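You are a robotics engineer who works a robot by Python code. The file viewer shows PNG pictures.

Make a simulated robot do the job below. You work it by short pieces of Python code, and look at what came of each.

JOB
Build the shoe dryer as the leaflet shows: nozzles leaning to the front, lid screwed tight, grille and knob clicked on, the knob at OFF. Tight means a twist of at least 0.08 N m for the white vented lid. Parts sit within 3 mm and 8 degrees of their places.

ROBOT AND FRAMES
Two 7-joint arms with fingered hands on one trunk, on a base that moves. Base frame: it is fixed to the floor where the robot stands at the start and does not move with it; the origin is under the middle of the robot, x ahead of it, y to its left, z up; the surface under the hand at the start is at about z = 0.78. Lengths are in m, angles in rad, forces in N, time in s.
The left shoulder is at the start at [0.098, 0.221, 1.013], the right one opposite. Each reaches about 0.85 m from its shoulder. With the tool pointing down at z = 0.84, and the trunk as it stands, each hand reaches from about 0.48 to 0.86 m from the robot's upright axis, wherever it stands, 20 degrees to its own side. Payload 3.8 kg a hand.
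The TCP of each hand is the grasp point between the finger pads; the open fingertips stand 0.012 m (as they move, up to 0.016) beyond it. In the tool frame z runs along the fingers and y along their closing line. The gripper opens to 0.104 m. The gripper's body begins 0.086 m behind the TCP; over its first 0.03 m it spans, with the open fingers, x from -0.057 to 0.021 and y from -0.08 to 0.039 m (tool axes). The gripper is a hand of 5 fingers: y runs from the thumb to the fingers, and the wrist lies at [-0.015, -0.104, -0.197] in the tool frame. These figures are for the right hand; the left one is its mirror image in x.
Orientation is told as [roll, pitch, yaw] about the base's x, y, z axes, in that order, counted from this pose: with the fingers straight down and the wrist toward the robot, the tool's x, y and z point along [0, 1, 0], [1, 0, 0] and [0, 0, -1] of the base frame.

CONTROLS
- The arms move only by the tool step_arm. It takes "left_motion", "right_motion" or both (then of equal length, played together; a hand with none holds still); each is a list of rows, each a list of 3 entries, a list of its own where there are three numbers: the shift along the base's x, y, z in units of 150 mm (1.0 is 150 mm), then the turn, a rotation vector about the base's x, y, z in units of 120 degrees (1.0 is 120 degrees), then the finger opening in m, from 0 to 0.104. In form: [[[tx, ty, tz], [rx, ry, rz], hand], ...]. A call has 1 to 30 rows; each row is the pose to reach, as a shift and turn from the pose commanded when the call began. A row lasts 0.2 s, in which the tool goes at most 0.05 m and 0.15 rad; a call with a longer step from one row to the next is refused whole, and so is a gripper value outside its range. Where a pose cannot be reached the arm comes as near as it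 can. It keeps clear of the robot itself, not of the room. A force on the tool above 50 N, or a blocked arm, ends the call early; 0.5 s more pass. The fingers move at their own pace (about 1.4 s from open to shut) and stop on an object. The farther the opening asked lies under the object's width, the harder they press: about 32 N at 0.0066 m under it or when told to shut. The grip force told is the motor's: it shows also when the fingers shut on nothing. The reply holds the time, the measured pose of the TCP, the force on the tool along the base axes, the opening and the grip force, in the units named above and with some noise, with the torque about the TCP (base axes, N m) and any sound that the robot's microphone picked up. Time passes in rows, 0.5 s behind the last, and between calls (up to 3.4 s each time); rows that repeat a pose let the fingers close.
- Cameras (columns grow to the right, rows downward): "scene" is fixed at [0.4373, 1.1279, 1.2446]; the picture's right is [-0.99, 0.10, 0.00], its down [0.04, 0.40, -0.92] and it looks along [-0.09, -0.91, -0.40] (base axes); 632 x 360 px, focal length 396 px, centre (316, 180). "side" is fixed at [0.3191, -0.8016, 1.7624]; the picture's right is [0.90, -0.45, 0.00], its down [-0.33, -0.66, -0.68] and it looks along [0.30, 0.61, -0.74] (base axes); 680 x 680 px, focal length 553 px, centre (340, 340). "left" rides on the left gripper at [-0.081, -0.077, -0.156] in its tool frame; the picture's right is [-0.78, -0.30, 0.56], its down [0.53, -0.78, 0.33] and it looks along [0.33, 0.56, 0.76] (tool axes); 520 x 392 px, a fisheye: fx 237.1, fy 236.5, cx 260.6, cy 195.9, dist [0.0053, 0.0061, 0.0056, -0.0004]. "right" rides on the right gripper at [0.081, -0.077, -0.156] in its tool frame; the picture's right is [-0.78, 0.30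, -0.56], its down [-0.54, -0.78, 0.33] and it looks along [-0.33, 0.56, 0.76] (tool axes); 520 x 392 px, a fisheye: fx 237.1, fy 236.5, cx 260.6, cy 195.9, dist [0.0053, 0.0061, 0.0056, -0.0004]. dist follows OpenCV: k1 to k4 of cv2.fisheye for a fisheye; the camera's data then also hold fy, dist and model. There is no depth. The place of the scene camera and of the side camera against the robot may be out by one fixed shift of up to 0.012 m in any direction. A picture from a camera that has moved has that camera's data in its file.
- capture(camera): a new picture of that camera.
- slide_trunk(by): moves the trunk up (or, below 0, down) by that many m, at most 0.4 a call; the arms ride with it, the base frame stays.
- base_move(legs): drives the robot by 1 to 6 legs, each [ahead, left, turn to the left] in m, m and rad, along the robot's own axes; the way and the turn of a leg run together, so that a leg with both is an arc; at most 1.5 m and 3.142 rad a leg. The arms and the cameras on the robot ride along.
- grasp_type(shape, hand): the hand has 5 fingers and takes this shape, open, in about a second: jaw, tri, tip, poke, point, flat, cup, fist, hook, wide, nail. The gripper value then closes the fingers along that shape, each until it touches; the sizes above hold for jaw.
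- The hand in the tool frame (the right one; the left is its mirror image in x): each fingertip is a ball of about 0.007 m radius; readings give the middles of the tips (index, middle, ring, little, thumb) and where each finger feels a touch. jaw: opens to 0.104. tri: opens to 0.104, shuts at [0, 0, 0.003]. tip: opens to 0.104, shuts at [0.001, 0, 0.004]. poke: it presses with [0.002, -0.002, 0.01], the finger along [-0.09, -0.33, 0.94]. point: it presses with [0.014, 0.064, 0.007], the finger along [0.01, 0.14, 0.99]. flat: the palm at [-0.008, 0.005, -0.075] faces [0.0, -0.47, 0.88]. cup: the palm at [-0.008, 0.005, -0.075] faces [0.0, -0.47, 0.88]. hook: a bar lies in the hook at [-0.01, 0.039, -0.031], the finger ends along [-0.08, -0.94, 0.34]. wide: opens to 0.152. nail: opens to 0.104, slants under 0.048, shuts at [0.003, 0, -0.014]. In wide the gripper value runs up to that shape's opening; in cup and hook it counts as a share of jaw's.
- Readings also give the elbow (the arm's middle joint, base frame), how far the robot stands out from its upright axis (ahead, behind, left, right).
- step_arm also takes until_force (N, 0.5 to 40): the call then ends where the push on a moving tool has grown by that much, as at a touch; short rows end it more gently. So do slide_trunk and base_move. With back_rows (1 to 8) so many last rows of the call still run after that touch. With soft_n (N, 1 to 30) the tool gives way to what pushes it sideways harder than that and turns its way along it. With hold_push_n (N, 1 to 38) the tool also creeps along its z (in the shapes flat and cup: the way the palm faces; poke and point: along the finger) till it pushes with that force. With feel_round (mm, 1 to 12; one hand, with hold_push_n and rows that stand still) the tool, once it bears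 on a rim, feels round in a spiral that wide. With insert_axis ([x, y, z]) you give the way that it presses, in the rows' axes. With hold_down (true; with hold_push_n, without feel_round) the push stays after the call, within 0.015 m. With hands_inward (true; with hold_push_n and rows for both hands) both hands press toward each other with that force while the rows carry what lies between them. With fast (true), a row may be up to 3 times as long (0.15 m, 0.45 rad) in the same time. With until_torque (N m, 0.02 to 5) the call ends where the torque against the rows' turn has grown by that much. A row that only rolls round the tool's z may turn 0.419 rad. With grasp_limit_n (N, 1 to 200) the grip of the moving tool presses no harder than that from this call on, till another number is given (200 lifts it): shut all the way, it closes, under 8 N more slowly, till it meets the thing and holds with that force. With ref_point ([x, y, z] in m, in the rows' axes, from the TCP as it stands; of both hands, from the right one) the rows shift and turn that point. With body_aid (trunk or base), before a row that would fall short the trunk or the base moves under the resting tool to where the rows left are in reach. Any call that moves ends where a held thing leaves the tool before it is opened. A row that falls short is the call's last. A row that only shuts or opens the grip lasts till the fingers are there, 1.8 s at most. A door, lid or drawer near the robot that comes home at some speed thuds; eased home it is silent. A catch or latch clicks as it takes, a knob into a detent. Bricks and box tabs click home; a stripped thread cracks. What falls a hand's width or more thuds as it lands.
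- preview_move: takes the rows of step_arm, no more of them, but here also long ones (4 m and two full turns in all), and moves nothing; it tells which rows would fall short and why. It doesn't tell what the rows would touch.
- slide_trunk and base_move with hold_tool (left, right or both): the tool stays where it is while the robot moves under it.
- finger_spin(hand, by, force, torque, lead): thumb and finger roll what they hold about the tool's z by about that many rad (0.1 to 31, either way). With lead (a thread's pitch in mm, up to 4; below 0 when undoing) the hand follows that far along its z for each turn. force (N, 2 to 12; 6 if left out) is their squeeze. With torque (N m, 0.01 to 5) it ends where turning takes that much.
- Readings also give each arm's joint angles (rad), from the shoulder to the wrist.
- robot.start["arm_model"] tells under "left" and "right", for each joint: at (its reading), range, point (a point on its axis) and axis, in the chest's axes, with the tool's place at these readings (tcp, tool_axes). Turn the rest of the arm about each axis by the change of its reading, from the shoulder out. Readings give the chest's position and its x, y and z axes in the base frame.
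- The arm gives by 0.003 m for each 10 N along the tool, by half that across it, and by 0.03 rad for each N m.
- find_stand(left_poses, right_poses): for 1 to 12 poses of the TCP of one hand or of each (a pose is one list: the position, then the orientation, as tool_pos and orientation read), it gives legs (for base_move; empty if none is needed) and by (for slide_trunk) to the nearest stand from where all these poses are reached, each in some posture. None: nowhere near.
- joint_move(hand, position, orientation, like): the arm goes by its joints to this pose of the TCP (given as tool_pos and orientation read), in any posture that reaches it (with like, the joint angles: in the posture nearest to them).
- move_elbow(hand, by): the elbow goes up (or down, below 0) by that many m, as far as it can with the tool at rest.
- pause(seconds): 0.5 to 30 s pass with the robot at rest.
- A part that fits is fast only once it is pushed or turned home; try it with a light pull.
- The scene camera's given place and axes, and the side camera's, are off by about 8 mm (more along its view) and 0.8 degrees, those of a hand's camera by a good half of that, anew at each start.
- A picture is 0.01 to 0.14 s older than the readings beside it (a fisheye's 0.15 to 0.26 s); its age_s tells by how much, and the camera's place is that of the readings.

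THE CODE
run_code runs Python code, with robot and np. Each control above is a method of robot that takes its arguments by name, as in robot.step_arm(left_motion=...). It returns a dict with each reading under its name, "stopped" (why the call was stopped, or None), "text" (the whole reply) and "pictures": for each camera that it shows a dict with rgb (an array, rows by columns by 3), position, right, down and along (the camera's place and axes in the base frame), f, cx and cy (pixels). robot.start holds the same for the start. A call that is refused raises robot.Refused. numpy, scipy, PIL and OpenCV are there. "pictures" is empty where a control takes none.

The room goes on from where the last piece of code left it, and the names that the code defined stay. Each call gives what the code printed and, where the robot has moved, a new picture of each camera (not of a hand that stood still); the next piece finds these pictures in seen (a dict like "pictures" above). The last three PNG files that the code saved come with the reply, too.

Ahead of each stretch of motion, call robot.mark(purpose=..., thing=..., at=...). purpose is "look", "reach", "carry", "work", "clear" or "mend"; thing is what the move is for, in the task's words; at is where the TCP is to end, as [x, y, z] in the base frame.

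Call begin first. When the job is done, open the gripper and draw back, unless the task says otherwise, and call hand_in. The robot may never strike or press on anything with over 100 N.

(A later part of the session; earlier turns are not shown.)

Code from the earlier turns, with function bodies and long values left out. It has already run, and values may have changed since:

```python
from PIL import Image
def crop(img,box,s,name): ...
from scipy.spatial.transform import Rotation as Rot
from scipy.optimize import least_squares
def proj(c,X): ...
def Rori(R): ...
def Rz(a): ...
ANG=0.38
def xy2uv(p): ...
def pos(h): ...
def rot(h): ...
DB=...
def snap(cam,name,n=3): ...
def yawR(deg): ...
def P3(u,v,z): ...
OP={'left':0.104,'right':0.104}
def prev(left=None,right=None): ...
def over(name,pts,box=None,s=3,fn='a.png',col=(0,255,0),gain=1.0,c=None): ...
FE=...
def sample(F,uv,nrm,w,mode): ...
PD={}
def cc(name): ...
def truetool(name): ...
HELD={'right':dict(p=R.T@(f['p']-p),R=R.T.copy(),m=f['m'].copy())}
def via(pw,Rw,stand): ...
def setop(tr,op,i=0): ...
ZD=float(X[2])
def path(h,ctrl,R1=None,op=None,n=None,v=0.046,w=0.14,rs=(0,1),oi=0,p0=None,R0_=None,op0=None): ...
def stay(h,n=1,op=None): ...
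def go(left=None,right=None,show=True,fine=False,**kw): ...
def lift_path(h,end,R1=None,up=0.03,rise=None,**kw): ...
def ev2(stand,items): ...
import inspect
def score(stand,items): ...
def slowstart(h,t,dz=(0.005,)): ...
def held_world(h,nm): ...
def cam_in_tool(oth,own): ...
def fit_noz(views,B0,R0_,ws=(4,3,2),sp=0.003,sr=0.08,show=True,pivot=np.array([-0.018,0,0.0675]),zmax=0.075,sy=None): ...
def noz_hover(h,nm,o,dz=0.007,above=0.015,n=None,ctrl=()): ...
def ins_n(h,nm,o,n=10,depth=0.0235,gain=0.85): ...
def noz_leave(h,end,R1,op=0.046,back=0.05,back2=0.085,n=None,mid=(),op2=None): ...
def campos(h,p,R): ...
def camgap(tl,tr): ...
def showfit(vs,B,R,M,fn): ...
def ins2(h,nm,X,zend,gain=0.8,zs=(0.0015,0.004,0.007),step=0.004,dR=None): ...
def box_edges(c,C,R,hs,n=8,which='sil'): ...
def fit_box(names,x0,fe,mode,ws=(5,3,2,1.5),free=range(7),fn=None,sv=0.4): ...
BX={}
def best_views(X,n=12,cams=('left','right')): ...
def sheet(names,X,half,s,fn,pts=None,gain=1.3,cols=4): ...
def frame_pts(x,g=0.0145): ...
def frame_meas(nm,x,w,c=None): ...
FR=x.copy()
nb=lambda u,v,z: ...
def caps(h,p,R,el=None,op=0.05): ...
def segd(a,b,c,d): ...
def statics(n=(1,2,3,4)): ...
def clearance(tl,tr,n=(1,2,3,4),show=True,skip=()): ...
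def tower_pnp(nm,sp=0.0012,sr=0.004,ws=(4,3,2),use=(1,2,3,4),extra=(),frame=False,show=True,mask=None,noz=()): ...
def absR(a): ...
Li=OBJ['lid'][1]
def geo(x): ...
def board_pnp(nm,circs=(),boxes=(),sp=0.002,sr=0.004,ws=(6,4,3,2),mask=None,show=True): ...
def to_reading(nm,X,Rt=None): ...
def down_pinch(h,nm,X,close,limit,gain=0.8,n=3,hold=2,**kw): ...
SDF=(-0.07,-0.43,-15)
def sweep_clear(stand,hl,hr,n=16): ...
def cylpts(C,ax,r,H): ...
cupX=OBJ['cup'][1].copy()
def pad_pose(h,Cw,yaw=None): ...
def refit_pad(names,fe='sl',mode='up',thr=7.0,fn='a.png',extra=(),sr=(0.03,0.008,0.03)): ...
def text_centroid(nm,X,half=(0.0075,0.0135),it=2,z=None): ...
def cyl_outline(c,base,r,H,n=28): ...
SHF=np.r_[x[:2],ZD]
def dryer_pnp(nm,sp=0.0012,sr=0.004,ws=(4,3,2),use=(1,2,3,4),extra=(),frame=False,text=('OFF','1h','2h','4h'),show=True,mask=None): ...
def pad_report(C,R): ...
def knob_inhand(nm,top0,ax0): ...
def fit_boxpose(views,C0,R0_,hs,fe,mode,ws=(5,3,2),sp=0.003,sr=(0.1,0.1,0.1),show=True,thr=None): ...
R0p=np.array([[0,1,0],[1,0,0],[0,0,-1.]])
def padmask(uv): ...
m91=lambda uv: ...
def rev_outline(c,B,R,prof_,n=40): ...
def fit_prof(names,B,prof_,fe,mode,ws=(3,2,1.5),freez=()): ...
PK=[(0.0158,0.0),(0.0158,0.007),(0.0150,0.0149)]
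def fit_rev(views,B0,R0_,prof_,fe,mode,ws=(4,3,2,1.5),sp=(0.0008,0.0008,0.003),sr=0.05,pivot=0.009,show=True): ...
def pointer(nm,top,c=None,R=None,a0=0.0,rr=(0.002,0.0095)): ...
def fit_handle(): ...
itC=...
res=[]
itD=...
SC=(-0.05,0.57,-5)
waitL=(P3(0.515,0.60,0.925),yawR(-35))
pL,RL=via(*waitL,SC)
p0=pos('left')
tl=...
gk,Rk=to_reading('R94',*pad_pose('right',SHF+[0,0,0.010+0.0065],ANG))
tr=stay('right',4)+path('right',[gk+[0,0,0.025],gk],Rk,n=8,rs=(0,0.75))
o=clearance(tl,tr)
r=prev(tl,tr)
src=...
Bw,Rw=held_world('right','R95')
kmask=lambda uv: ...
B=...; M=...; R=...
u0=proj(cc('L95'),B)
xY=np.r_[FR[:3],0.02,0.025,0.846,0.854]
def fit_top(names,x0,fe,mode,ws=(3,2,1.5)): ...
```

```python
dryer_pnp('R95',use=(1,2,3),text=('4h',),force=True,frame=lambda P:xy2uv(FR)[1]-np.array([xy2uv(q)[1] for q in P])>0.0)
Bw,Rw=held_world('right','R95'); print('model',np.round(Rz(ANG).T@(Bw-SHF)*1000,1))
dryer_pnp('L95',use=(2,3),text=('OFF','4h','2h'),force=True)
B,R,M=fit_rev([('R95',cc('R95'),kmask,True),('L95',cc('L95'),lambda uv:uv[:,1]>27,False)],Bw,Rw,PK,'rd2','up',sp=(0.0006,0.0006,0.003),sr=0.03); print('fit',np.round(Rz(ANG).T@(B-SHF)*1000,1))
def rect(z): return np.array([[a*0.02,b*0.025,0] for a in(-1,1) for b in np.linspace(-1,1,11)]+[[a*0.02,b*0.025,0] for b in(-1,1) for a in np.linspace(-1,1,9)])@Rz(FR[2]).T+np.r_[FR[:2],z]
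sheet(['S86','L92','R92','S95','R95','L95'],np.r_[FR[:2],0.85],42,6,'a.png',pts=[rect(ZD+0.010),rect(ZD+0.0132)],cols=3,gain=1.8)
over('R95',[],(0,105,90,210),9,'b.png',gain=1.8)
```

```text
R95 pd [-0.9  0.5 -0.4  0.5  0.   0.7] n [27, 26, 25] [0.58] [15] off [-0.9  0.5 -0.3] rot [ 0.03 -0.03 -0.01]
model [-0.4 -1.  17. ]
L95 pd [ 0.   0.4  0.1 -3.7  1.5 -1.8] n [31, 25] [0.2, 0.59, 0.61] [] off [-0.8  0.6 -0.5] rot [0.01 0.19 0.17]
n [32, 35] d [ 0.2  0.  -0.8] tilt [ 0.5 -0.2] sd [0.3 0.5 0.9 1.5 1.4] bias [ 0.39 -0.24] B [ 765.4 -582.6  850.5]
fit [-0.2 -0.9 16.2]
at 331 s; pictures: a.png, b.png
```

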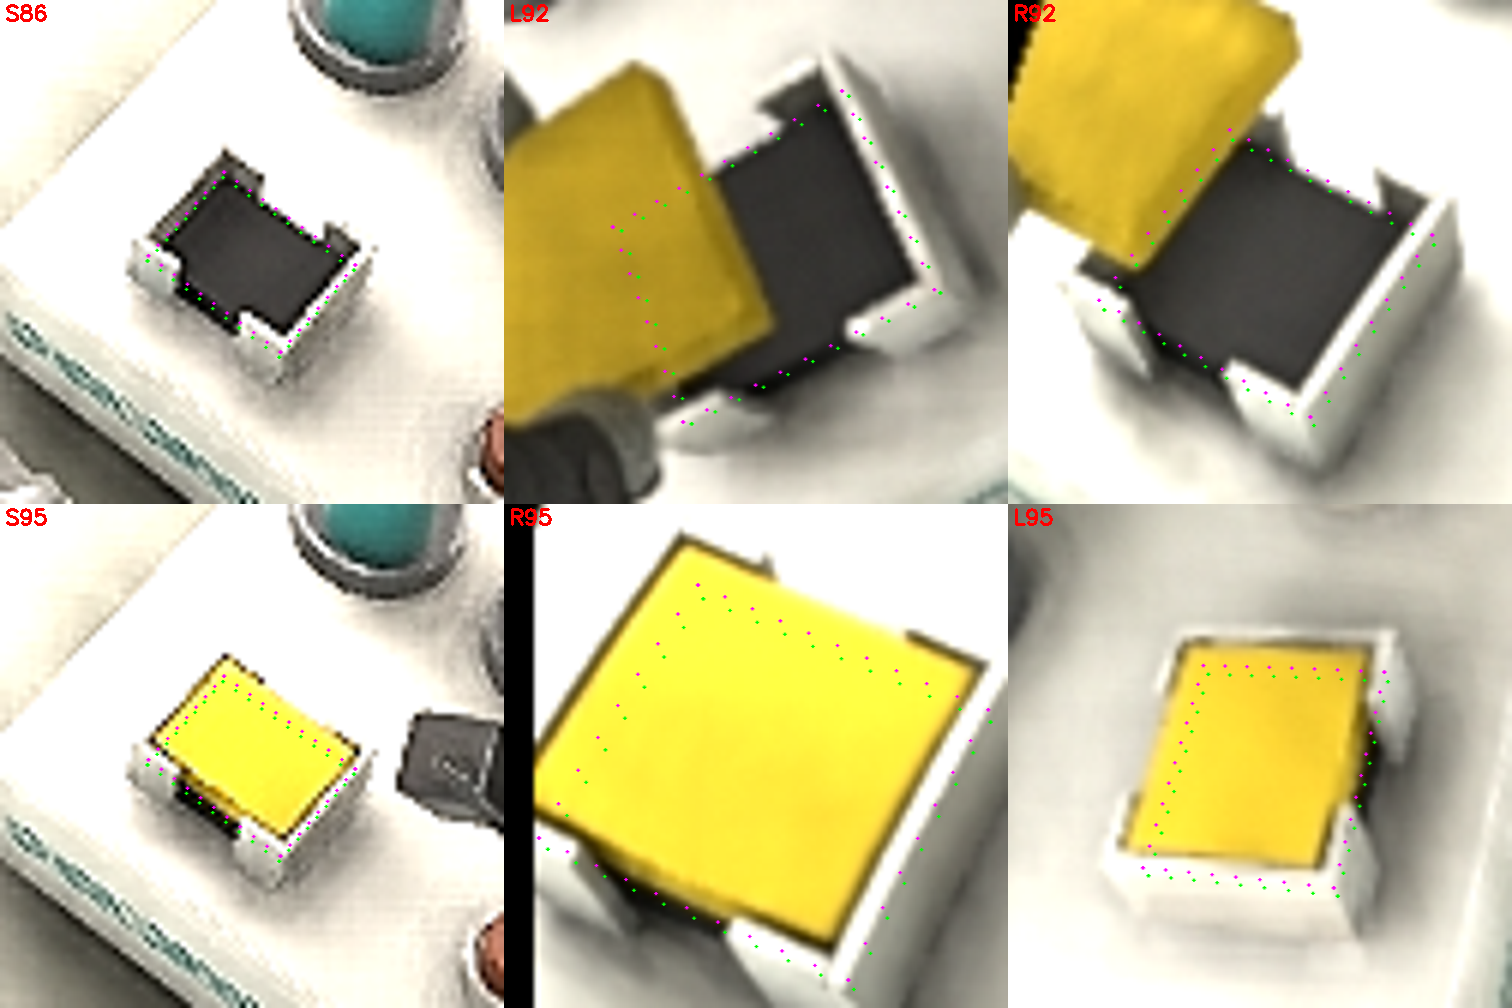

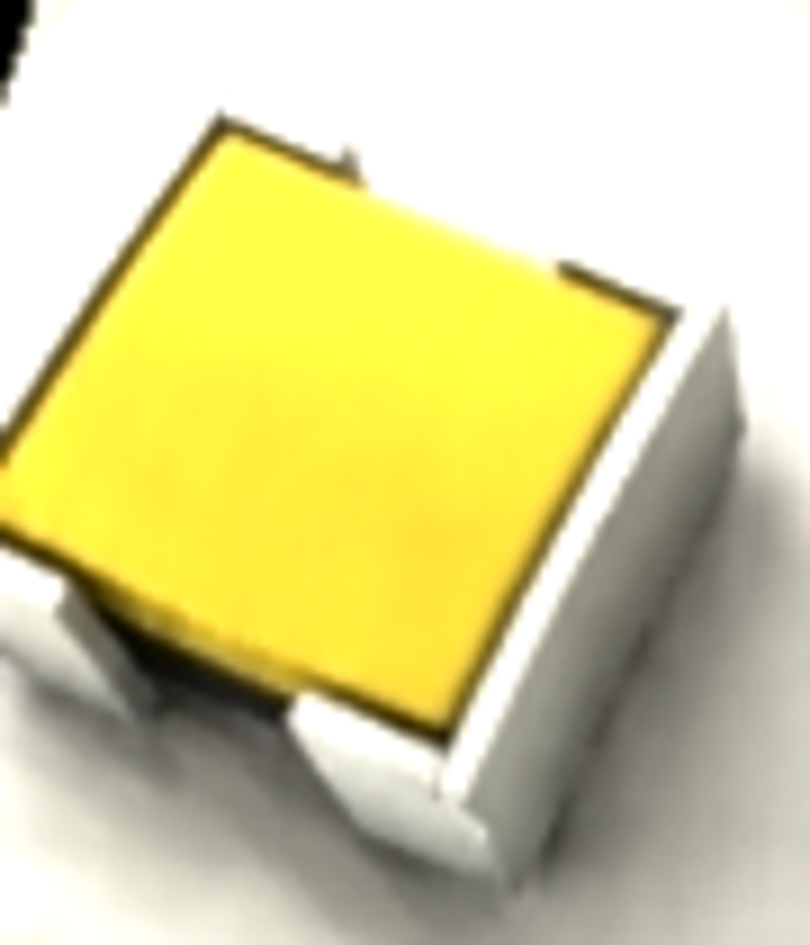

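```python
import inspect
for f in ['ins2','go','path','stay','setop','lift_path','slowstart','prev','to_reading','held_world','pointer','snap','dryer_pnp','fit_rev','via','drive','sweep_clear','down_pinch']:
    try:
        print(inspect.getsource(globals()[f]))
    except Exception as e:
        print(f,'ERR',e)
print(pos('right'),pos('left'),OP,HELD['right'])
```

```text
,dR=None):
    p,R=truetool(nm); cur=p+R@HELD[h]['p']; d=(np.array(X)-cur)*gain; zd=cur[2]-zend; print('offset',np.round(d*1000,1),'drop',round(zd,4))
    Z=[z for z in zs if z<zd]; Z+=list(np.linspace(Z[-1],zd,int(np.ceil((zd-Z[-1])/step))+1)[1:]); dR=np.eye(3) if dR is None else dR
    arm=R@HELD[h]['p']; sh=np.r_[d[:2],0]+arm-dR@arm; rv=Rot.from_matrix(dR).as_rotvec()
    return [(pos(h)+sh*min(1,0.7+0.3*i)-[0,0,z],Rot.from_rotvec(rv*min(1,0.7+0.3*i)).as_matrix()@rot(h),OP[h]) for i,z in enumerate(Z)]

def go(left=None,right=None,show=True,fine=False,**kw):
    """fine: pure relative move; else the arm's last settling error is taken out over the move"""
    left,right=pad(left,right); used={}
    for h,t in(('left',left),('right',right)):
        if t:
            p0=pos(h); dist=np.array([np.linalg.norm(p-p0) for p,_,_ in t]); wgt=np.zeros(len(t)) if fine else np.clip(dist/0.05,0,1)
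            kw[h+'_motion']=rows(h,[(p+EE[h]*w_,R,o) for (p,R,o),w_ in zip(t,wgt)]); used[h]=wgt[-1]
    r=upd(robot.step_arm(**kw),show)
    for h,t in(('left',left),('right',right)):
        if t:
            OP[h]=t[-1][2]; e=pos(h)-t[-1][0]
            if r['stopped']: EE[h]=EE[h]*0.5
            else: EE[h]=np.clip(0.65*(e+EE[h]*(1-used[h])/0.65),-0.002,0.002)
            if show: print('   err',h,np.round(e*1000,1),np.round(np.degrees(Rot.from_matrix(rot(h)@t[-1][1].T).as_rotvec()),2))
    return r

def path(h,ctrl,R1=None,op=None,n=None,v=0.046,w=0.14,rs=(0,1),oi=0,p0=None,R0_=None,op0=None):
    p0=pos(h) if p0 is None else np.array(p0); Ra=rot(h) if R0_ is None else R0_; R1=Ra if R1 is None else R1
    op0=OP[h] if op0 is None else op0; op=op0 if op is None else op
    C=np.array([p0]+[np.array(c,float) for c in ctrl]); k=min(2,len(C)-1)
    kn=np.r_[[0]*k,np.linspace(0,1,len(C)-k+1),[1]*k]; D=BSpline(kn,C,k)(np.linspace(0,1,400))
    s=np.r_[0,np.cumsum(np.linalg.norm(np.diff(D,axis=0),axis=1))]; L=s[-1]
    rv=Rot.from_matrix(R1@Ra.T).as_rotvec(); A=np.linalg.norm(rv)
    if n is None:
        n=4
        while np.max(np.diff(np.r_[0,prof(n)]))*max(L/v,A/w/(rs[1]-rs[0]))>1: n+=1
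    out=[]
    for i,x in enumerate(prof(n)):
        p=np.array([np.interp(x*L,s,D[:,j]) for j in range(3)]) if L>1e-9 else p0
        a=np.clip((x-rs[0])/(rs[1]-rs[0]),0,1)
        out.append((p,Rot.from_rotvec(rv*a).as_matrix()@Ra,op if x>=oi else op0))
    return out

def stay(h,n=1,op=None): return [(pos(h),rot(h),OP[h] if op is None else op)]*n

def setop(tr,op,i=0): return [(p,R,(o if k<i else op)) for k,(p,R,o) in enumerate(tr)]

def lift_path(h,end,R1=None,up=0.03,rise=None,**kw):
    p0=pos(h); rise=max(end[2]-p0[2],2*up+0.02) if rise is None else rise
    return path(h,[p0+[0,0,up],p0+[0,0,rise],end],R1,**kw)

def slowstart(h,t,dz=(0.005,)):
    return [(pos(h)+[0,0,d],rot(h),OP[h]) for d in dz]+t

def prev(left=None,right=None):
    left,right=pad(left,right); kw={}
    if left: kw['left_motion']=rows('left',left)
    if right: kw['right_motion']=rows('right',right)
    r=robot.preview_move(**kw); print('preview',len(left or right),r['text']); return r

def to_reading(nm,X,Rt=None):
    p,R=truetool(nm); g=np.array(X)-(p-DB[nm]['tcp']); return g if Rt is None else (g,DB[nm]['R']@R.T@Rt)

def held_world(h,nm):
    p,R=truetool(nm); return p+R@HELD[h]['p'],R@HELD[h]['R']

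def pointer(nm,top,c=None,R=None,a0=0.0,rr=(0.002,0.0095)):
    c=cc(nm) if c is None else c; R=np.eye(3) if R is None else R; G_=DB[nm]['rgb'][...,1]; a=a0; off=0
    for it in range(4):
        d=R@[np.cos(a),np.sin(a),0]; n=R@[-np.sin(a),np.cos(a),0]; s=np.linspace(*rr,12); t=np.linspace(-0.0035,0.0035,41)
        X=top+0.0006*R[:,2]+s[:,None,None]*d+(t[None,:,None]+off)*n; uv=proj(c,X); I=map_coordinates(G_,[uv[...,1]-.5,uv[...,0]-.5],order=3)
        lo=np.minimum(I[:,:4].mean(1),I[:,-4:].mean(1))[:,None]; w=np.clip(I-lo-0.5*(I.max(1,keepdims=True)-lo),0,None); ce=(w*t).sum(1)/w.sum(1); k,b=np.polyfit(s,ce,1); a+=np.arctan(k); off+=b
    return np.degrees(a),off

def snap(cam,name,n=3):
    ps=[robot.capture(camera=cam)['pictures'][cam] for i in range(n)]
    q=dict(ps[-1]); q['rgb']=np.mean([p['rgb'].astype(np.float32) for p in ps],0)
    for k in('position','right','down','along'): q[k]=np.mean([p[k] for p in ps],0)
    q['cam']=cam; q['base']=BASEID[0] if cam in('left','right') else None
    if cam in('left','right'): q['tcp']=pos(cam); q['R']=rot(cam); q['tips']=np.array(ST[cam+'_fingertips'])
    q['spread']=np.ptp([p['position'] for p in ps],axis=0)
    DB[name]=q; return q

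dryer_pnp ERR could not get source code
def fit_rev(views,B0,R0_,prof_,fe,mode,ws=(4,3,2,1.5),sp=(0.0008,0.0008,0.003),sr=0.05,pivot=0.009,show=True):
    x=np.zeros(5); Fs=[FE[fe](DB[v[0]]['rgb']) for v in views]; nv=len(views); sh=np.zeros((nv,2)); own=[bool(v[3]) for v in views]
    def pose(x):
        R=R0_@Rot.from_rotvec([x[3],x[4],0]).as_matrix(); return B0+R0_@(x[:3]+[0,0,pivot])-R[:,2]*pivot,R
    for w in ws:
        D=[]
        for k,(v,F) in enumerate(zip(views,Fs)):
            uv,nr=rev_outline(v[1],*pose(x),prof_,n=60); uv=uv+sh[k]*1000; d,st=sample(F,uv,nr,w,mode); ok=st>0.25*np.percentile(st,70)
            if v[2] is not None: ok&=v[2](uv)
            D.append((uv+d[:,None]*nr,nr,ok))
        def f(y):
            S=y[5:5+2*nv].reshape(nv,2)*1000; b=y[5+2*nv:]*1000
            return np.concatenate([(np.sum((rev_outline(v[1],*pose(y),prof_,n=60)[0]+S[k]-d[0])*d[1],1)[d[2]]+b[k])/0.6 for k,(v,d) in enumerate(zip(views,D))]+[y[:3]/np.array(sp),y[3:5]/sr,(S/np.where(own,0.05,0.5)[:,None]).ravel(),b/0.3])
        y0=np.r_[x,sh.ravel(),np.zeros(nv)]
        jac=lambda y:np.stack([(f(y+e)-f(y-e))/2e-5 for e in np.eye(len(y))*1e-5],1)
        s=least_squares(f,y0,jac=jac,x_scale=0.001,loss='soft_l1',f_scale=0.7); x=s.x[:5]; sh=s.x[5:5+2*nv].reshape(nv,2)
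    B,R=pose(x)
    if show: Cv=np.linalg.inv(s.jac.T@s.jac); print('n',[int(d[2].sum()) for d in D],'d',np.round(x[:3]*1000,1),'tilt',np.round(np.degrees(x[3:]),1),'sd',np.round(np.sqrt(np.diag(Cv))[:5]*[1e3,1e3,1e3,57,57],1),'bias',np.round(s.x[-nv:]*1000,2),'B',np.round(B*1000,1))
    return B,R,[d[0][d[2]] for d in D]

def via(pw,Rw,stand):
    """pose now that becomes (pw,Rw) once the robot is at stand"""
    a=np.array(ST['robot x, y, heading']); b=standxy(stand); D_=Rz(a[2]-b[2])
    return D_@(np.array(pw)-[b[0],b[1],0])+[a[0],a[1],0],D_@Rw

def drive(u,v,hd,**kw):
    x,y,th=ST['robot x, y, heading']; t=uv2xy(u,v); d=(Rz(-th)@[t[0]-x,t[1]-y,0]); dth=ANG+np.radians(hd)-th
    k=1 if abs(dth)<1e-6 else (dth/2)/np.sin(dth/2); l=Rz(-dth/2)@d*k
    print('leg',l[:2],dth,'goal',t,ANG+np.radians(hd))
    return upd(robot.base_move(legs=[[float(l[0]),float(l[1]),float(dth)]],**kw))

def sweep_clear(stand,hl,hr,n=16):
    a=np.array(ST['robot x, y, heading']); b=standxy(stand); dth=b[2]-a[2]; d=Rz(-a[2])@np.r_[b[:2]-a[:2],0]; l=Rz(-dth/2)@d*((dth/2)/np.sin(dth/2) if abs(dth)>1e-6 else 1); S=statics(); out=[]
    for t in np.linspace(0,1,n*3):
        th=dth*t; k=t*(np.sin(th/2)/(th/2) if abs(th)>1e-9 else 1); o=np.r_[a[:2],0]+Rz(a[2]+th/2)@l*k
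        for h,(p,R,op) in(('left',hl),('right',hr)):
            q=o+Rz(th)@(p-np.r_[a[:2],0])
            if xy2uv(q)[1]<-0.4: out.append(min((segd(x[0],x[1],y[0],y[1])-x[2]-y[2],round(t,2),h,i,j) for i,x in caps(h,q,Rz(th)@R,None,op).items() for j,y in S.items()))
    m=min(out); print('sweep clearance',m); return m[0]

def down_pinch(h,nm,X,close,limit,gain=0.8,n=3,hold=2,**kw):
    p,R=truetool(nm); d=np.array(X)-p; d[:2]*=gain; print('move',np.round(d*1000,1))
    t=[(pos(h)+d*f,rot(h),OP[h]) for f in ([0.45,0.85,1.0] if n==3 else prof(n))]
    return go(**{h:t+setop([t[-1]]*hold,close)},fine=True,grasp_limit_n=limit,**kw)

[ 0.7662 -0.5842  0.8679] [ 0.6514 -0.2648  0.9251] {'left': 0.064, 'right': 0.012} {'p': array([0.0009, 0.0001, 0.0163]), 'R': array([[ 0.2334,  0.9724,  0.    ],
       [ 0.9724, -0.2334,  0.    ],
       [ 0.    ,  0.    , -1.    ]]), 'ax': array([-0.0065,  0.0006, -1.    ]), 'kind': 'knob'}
at 331 s; pictures: none, as the robot has not moved
```

```python
print(held_world('right','R95'), SHF, ZD)
tr=ins2('right','R95',SHF,ZD-0.003,gain=0.8)
print([np.round(t[0],4) for t in tr])
robot.mark(purpose='carry',thing='red knob',at=[float(x) for x in tr[-1][0]])
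r=go(None,tr,fine=True,until_force=4)
print(r['text'])
```

```text
(array([ 0.7653, -0.5828,  0.8513]), array([[ 0.9263, -0.3768, -0.0004],
       [ 0.3768,  0.9263, -0.0015],
       [ 0.0009,  0.0013,  1.    ]])) [ 0.7653 -0.5817  0.8343] 0.8342638351028218
offset [  0.    0.8 -13.6] drop 0.02
[array([ 0.7662, -0.5836,  0.8664]), array([ 0.7662, -0.5834,  0.8639]), array([ 0.7662, -0.5834,  0.8609]), array([ 0.7662, -0.5834,  0.8576]), array([ 0.7662, -0.5834,  0.8544]), array([ 0.7662, -0.5834,  0.8511]), array([ 0.7662, -0.5834,  0.8479])]
t 333.3 stopped: stopped in row 7 (right hand): the force on the tool changed by as much as was asked; the commanded pose now l | base [0.1076, -0.4192, 0.137]
   left [0.6516, -0.2649, 0.9249] [0.001, 0.001, -0.393] F [0.4, 0.2, 0.0] T [0.0, -0.02, 0.01] op 0.0608 g 0.1 elb [ 0.35 -0.1 ] 1.04
   right [0.7662, -0.5816, 0.8523] [-0.001, -0.002, 0.151] F [1.0, -0.3, -2.6] T [-0.04, -0.04, 0.01] op 0.0218 g 22.2 elb [ 0.09 -0.94] 1.0
   >> ['right_touch: [[0.0063, 0.0144, 0.004], [-0.0061, 0.0139, 0.0081], -, -, [-0.0014, -0.0154, 0.0041]]', 'heard: snap']
   err right [-0.   1.8  4.4] [-0.1  -0.13 -0.  ]
time: 333.3
left_tool_pos: [0.6516, -0.2649, 0.9249]
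left_orientation: [0.001, 0.001, -0.393]
left_ft_force: [0.4, 0.2, 0.0]
left_torque: [0.0, -0.02, 0.01]
left_opening: 0.0608
left_finger_force: 0.1
left_shape: tip
left_fingertips: [[-0.0001, 0.0386, 0.0039], [0.0088, -0.0045, -0.047], [0.0249, -0.0067, -0.0552], [0.0356, -0.0082, -0.0624], [-0.0001, -0.039, 0.003]]
left_joint angles: [1.95, 0.836, -1.356, 1.929, 1.358, -1.264, 0.6]
left_elbow: [0.3596, 0.0374, 1.042]
right_tool_pos: [0.7662, -0.5816, 0.8523]
right_orientation: [-0.001, -0.002, 0.151]
right_ft_force: [1.0, -0.3, -2.6]
right_torque: [-0.04, -0.04, 0.01]
right_opening: 0.0218
right_finger_force: 22.2
right_shape: tri
right_fingertips: [[0.0078, 0.0166, 0.0028], [-0.0085, 0.0168, 0.0041], [-0.0247, -0.0039, -0.0667], [-0.0372, -0.0045, -0.0709], [-0.0007, -0.02, 0.0037]]
right_touch: [[0.0063, 0.0144, 0.004], [-0.0061, 0.0139, 0.0081], -, -, [-0.0014, -0.0154, 0.0041]]
right_joint angles: [1.693, 1.045, -1.262, 1.794, -2.056, 1.25, -2.391]
right_elbow: [0.4346, -0.8416, 1.0002]
right joints allow a turn about the tool's z of: [2.443, -0.349]
trunk travel left (down, up): [-0.115, 0.341]
robot x, y, heading: [0.1076, -0.4192, 0.137]
stands out: [0.686, 0.358, 0.488, 0.533]
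chest position: [0.1644, -0.4121, 1.0326]
chest axes: [[0.9453, 0.1293, -0.2994], [-0.1355, 0.9908, 0.0], [0.2967, 0.0405, 0.9541]]
heard: snap
stopped in row 7 (right hand): the force on the tool changed by as much as was asked; the commanded pose now lies on the row's line, as far along as the tool got
at 333 s; pictures: scene, right, side
```

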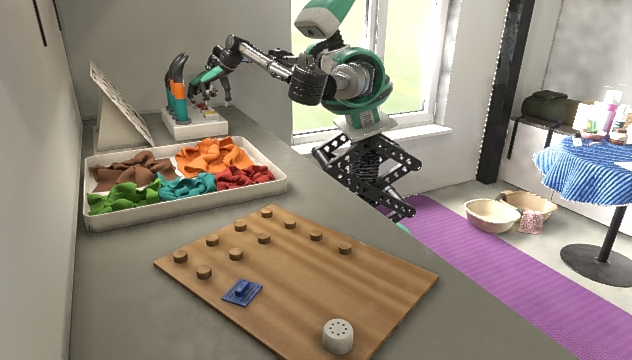

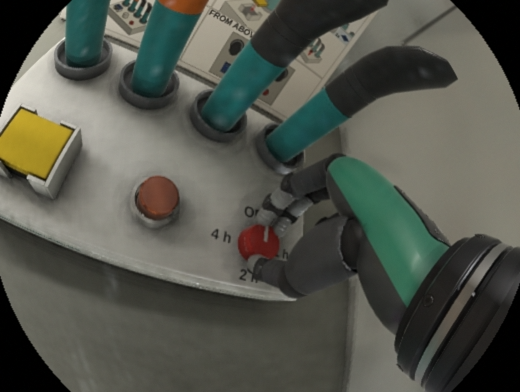

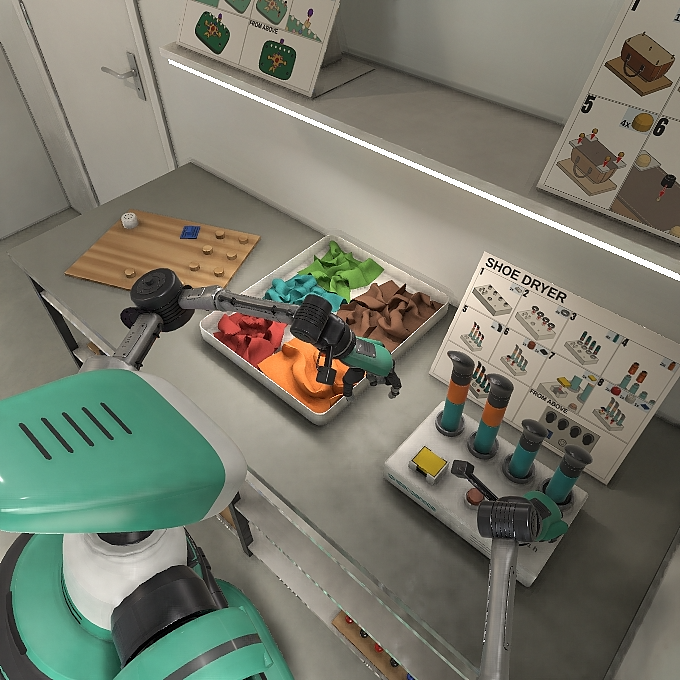

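```python
snap('right','R96',4)
print(HELD['right'],PK)
import re
src=[k for k in globals() if callable(globals()[k]) and not k.startswith('_')]
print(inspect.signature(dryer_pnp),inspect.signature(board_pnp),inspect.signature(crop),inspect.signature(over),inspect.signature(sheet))
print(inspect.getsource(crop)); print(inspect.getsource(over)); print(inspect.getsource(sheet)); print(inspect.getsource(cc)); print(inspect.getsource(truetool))
```

```text
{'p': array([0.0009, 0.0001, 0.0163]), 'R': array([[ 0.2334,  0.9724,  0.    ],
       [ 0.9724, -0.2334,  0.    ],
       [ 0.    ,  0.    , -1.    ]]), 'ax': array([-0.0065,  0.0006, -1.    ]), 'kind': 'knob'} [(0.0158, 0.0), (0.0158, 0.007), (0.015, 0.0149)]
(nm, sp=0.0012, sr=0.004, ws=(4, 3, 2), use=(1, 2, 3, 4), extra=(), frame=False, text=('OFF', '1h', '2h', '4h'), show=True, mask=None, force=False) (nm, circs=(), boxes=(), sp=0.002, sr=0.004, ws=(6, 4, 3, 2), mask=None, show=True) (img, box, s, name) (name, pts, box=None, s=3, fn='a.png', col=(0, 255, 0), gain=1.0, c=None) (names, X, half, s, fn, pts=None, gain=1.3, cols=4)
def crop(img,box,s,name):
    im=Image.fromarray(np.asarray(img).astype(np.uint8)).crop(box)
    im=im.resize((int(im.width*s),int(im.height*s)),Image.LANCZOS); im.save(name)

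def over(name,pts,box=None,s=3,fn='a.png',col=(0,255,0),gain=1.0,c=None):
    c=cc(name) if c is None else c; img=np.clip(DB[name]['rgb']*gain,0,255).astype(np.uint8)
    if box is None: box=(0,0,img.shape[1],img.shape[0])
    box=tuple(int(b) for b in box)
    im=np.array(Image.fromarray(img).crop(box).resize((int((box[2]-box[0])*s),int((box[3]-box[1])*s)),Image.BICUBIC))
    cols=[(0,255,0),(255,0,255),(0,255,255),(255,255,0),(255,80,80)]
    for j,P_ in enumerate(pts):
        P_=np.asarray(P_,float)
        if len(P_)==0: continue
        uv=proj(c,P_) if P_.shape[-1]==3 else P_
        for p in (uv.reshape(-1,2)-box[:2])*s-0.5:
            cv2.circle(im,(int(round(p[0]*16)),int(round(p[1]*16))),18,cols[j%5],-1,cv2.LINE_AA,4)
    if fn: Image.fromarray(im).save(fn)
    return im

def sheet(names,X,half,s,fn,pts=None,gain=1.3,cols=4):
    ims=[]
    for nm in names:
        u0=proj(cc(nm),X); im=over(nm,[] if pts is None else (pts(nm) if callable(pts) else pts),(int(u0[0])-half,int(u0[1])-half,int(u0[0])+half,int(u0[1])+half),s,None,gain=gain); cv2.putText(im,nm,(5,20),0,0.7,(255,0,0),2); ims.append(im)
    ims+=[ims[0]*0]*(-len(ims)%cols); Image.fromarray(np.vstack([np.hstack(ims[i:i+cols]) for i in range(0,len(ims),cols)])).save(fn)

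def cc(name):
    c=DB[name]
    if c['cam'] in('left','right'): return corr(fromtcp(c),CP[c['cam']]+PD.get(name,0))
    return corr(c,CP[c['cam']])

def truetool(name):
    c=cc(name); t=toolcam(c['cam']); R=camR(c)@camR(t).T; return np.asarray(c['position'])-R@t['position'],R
at 333 s; pictures: none, as the robot has not moved
```

```python
PD['R96']=PD['R95'].copy()
print(PD['R95'])
try:
    o=dryer_pnp('R96',frame=True,text=('4h',),force=True)
except Exception as e: print('ERR',e)
p,R=truetool('R96'); print(p, held_world('right','R96')[0], SHF)
uv,nr=rev_outline(cc('R96'),SHF,Rz(ANG),PK,n=60)
u0=proj(cc('R96'),SHF)
over('R96',[uv],(u0[0]-60,u0[1]-70,u0[0]+70,u0[1]+50),7,'a.png',gain=1.4)
print(pointer('R96',SHF+[0,0,0.015],a0=ANG),np.degrees(ANG))
```

```text
[-0.0009  0.0005 -0.0004  0.0005  0.      0.0007]
R96 pd [-0.   0.6 -0.   0.8 -0.5  1.7] n [24, 26, 25, 14] [5.74] [20] off [-0.4 -0.1 -0.3] rot [ 0.1  -0.04 -0.04]
[ 0.7658 -0.5817  0.852 ] [ 0.7658 -0.5808  0.8357] [ 0.7653 -0.5817  0.8343]
(np.float64(22.831644425649685), np.float64(-0.0015606658740548484)) 21.772396214971284
at 333 s; pictures: a.png
```

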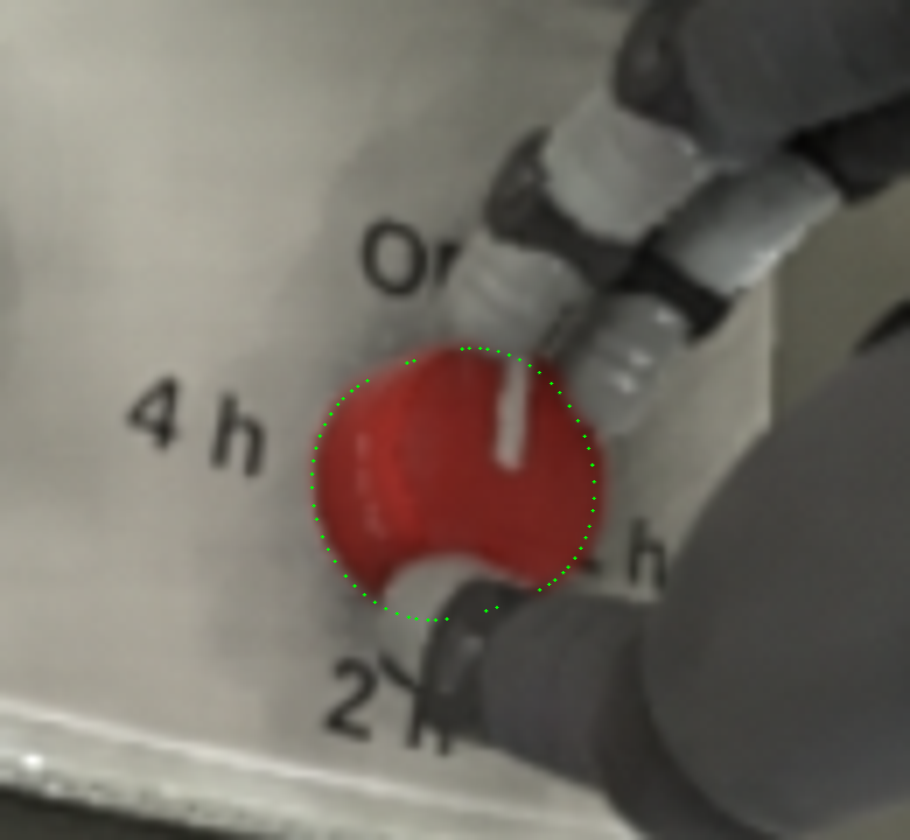

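```python
p0=pos('right'); R0_=rot('right')
robot.mark(purpose='work',thing='red knob (light pull check)',at=[float(x) for x in p0+[0,0,0.002]])
tr=[(p0+[0,0,0.001],R0_,OP['right']),(p0+[0,0,0.002],R0_,OP['right'])]
r=go(None,tr,fine=True,until_force=3.5)
snap('right','R97',3); PD['R97']=PD['R96'].copy()
uv,nr=rev_outline(cc('R97'),SHF+[0,0,0.0014],Rz(ANG),PK,n=60)
u0=proj(cc('R97'),SHF)
over('R97',[uv],(u0[0]-60,u0[1]-70,u0[0]+70,u0[1]+50),7,'a.png',gain=1.4)
```

```text
t 334.5 stopped: stopped in row 2 (right hand): the force on the tool changed by as much as was asked; the commanded pose now l | base [0.1076, -0.4192, 0.137]
   left [0.6519, -0.2649, 0.9248] [0.001, 0.002, -0.393] F [0.3, -0.3, -0.4] T [-0.01, -0.01, -0.02] op 0.0608 g 0.0 elb [ 0.35 -0.1 ] 1.04
   right [0.7658, -0.5818, 0.8526] [0.0, -0.004, 0.15] F [1.7, 0.3, -1.2] T [0.0, -0.13, 0.01] op 0.0215 g 22.5 elb [ 0.09 -0.94] 1.0
   >> ['right_touch: [[0.007, 0.015, 0.0041], [-0.0061, 0.0138, 0.0081], -, -, [0.0001, -0.0153, 0.0031]]']
   err right [-0.4 -0.2 -1.7] [ 0.07 -0.1  -0.06]
at 334 s; pictures: scene, side, a.png
```

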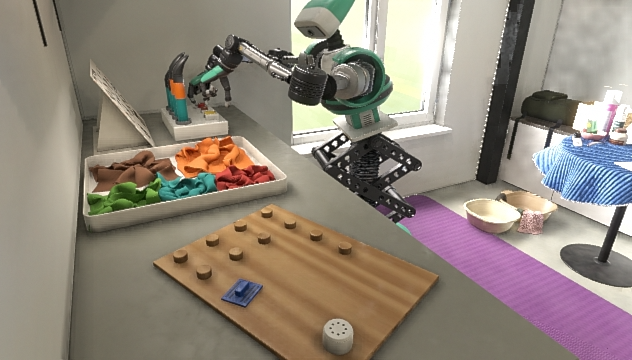

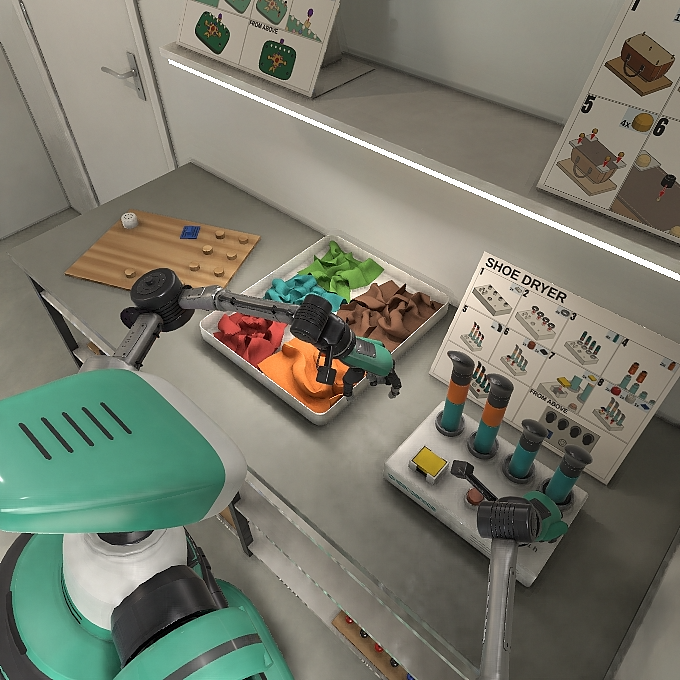

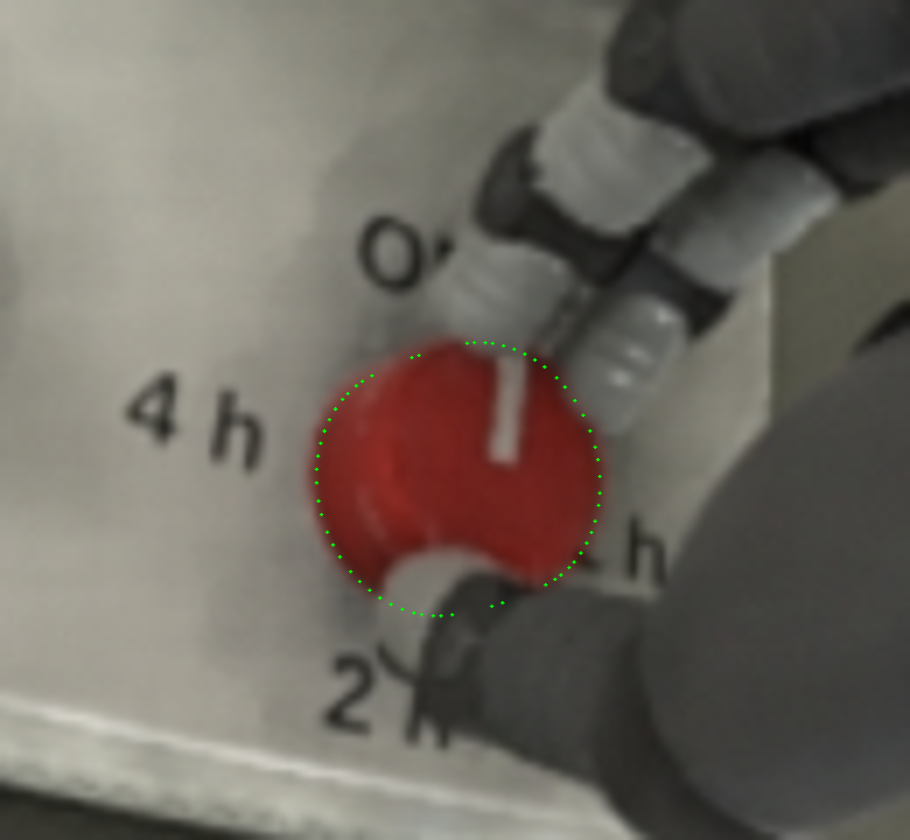

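```python
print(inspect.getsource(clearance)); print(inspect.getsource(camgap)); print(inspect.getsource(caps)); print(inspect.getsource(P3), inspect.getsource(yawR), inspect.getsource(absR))
print(BX['gr'],Li,xy2uv(Li),xy2uv(geo(BX['gr'])[0]) if True else '')
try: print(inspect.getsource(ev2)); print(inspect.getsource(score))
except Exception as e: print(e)
```

```text
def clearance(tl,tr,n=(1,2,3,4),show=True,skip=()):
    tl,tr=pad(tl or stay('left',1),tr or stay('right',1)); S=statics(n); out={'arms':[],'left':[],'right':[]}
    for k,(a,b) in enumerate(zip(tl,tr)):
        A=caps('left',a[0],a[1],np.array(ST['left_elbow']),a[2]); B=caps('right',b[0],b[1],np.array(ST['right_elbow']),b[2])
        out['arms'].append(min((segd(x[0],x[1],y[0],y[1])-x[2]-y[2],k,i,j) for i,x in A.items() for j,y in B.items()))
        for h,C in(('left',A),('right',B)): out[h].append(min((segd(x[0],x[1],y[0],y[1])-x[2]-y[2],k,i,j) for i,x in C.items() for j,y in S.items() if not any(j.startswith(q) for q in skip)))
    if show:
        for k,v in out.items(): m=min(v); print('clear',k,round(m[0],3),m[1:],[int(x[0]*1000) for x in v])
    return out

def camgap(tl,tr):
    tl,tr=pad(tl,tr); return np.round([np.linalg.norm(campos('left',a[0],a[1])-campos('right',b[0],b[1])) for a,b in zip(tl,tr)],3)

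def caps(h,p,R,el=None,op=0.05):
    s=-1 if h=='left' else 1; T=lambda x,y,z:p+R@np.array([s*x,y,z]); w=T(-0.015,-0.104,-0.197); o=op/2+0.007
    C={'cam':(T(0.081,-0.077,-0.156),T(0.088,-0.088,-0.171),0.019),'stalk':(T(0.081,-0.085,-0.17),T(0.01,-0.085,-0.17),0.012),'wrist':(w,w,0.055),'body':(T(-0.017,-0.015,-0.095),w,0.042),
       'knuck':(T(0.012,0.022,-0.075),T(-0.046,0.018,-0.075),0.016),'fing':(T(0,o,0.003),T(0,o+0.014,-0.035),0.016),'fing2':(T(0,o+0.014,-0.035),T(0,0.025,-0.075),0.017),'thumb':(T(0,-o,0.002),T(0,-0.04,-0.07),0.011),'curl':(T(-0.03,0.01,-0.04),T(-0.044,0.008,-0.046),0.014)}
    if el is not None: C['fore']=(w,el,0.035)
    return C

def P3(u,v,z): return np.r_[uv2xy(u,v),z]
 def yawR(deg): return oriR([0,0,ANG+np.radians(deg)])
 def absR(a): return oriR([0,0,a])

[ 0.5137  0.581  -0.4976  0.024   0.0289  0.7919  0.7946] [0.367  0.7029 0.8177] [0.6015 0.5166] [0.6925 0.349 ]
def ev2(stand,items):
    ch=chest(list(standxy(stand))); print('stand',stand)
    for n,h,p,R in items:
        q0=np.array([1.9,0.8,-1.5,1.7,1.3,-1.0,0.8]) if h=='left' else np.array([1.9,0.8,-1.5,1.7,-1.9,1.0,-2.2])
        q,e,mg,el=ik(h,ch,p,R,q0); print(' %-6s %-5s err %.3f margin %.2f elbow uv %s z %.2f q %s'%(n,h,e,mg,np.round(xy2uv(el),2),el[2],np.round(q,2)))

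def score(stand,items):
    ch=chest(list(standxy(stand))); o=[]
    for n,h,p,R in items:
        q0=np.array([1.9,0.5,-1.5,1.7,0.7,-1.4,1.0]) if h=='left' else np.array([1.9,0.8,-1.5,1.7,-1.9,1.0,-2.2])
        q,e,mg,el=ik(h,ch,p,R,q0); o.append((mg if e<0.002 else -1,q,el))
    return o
at 334 s; pictures: none, as the robot has not moved
```

```python
Rg=absR(BX['gr'][2])
pw,Rw=via(P3(0.56,0.33,0.925),Rg,SC); print(pw,xy2uv(pw),np.degrees(Rot.from_matrix(Rw@yawR(0).T).as_rotvec()))
sweep_clear(SC,(pos('left'),rot('left'),0.064),(pw,Rw,0.044))
p0=pos('right')
tr=stay('right',1,0.044)+setop(slowstart('right',lift_path('right',pw,Rw,up=0.025,rise=0.065,rs=(0.25,1)),(0.006,)),0.044)
for t in tr: print(np.round(xy2uv(t[0]),3),round(t[0][2],3),np.round(np.degrees(Rot.from_matrix(t[1]@yawR(0).T).as_rotvec()[2]),1))
clearance(None,tr); prev(None,tr)
ev2(SC,[('wait','right',P3(0.56,0.33,0.925),Rg),('gr','right',np.r_[BX['gr'][:2],0.805],Rg),('lid','left',Li-[0,0,0.005],yawR(-35))])
```

```text
[ 0.7557 -0.5175  0.925 ] [ 0.5098 -0.7609] [  0.       0.     -59.2059]
sweep clearance (np.float64(0.00012915592877945845), np.float64(0.04), 'right', 'cam', 'noz1+1')
[ 0.495 -0.824] 0.853 -13.2
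[ 0.495 -0.824] 0.859 -13.2
[ 0.495 -0.824] 0.856 -13.2
[ 0.495 -0.824] 0.866 -13.2
[ 0.495 -0.824] 0.881 -13.2
[ 0.495 -0.824] 0.897 -20.4
[ 0.497 -0.817] 0.91 -28.4
[ 0.5   -0.803] 0.916 -36.4
[ 0.503 -0.789] 0.92 -44.4
[ 0.506 -0.777] 0.923 -50.5
[ 0.508 -0.769] 0.924 -54.9
[ 0.509 -0.764] 0.925 -57.6
[ 0.51  -0.761] 0.925 -58.9
[ 0.51  -0.761] 0.925 -59.2
clear arms 0.123 (13, 'cam', 'wrist') [189, 190, 190, 191, 192, 186, 174, 157, 143, 134, 130, 127, 124, 123]
clear left 0.071 (0, 'fing2', 'tower1') [71, 71, 71, 71, 71, 71, 71, 71, 71, 71, 71, 71, 71, 71]
clear right 0.012 (13, 'cam', 'noz2+1') [36, 36, 36, 36, 36, 38, 32, 29, 27, 21, 17, 13, 12, 12]
preview 14 every row is in reach
right fingertips at the last pose, as now bent (base frame): [[0.775, -0.522, 0.922], [0.764, -0.536, 0.921], [0.737, -0.536, 0.992], [0.729, -0.545, 0.997], [0.741, -0.507, 0.923]]
stand (-0.05, 0.57, -5)
 wait   right err 0.000 margin 0.34 elbow uv [0.25 0.17] z 1.12 q [ 2.34  0.64 -1.84  1.64 -1.85  1.66 -1.43]
 gr     right err 0.000 margin 0.62 elbow uv [0.32 0.28] z 1.03 q [ 1.98  0.22 -1.82  0.86 -2.    1.38 -1.64]
 lid    left  err 0.000 margin 0.86 elbow uv [0.35 0.86] z 0.97 q [ 1.69  0.47 -1.31  1.5   1.07 -1.15  0.52]
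at 334 s; pictures: scene, side
```

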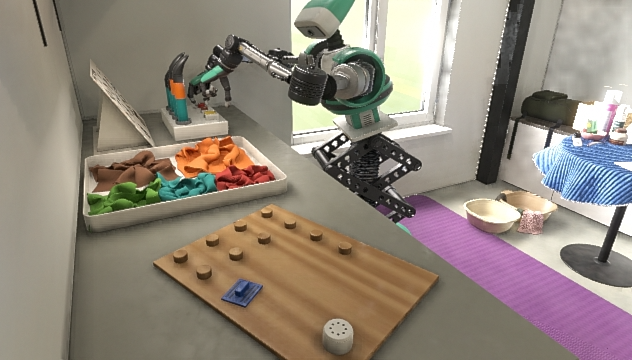

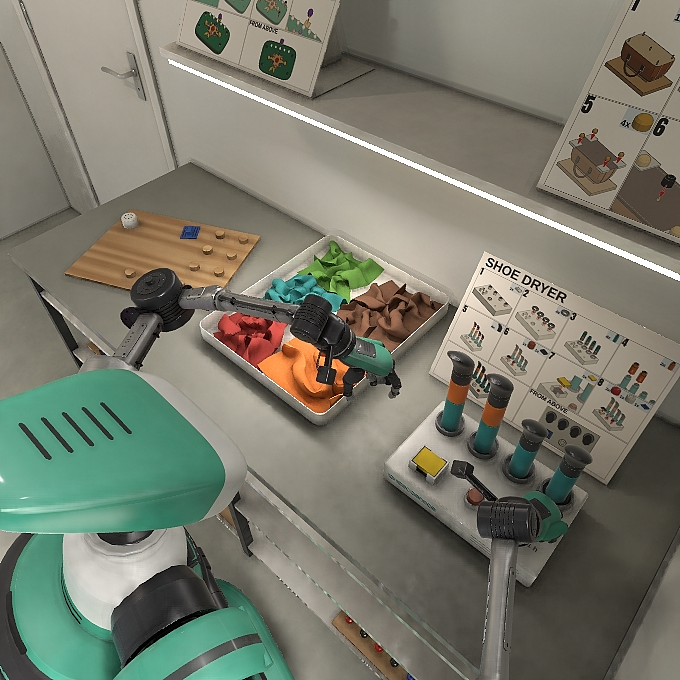

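```python
pw=P3(0.46,-0.785,0.925); Rw=yawR(-28)
sweep_clear(SC,(pos('left'),rot('left'),0.064),(pw,Rw,0.044))
t=lift_path('right',pw,Rw,up=0.025,rise=0.065,rs=(0.25,1),v=0.046)
tr=stay('right',1,0.044)+setop(t,0.044)
for t in tr: print(np.round(xy2uv(t[0]),3),round(t[0][2],3),np.round(np.degrees(Rot.from_matrix(t[1]@yawR(0).T).as_rotvec()[2]),1))
clearance(None,tr); prev(None,tr)
```

```text
sweep clearance (np.float64(0.05248728662110726), np.float64(0.19), 'right', 'fing2', 'tower1')
[ 0.495 -0.824] 0.853 -13.2
[ 0.495 -0.824] 0.879 -13.2
[ 0.486 -0.814] 0.915 -20.8
[ 0.465 -0.79 ] 0.924 -26.7
[ 0.46  -0.785] 0.925 -28.0
clear arms 0.139 (4, 'cam', 'cam') [189, 192, 173, 144, 138]
clear left 0.071 (0, 'fing2', 'tower1') [71, 71, 71, 71, 71]
clear right 0.037 (0, 'fing2', 'tower4') [36, 36, 39, 59, 62]
preview 5 every row is in reach
right fingertips at the last pose, as now bent (base frame): [[0.736, -0.553, 0.922], [0.734, -0.57, 0.921], [0.712, -0.584, 0.992], [0.709, -0.596, 0.997], [0.699, -0.557, 0.923]]
at 334 s; pictures: scene, side
```

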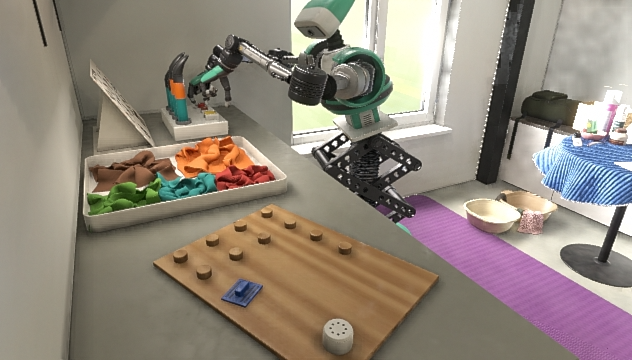

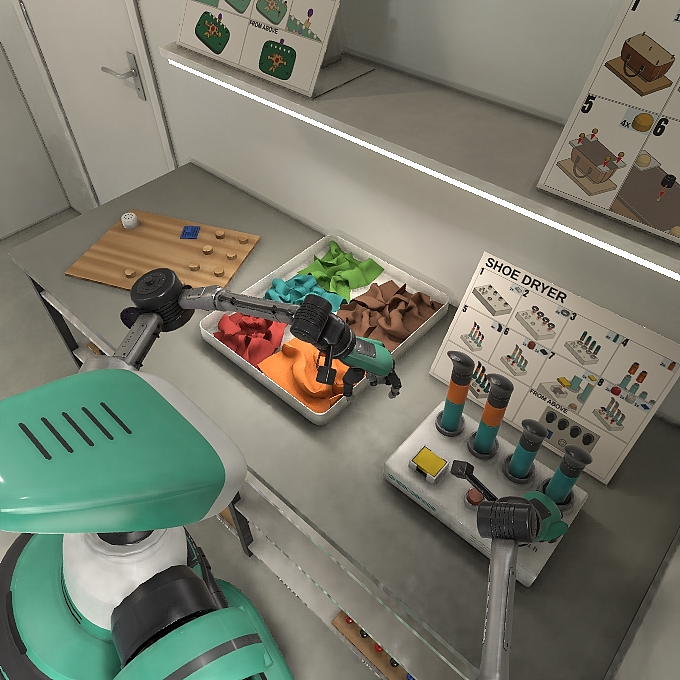

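```python
t=lift_path('right',pw,Rw,up=0.025,rise=0.065,rs=(0.3,1),n=6)
tr=stay('right',1,0.044)+setop(t,0.044)
robot.mark(purpose='clear',thing='red knob',at=[float(x) for x in pw])
r=go(None,tr)
snap('right','R98',4)
o=dryer_pnp('R98',frame=True,force=True)
c=cc('R98')
B,Rk,pts=fit_rev([('R98',c,None,True)],SHF+[0,0,0.001],Rz(ANG),PK,'rd2',1) if False else (None,None,None)
uv,nr=rev_outline(c,SHF+[0,0,0.0005],Rz(ANG),PK,n=60); u0=proj(c,SHF)
over('R98',[uv],(u0[0]-50,u0[1]-50,u0[0]+50,u0[1]+40),8,'a.png',gain=1.4)
print(pointer('R98',SHF+[0,0,0.0155],a0=ANG),np.degrees(ANG))
```

```text
t 337.2 stopped:  | base [0.1076, -0.4192, 0.137]
   left [0.6515, -0.265, 0.9249] [0.001, 0.002, -0.393] F [0.1, 0.4, -0.2] T [0.0, 0.0, 0.0] op 0.0608 g 0.2 elb [ 0.35 -0.1 ] 1.04
   right [0.7173, -0.5592, 0.9269] [0.0, 0.001, -0.111] F [-0.5, 0.8, 0.1] T [0.01, -0.02, 0.01] op 0.0445 g 0.0 elb [ 0.1  -0.93] 1.02
   err right [-1.1 -0.8  1.9] [ 0.01  0.06 -0.13]
R98 pd [1.  0.3 3.  8.1 1.9 0. ] n [31, 31, 31, 11] [0.33, 9.07, 0.64, 7.83] [30] off [ 3.  -1.9 -1.3] rot [ 0.01 -0.42  0.22]
(np.float64(23.393469298288075), np.float64(-0.0010464849076492614)) 21.772396214971284
at 337 s; pictures: scene, right, side, a.png
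```

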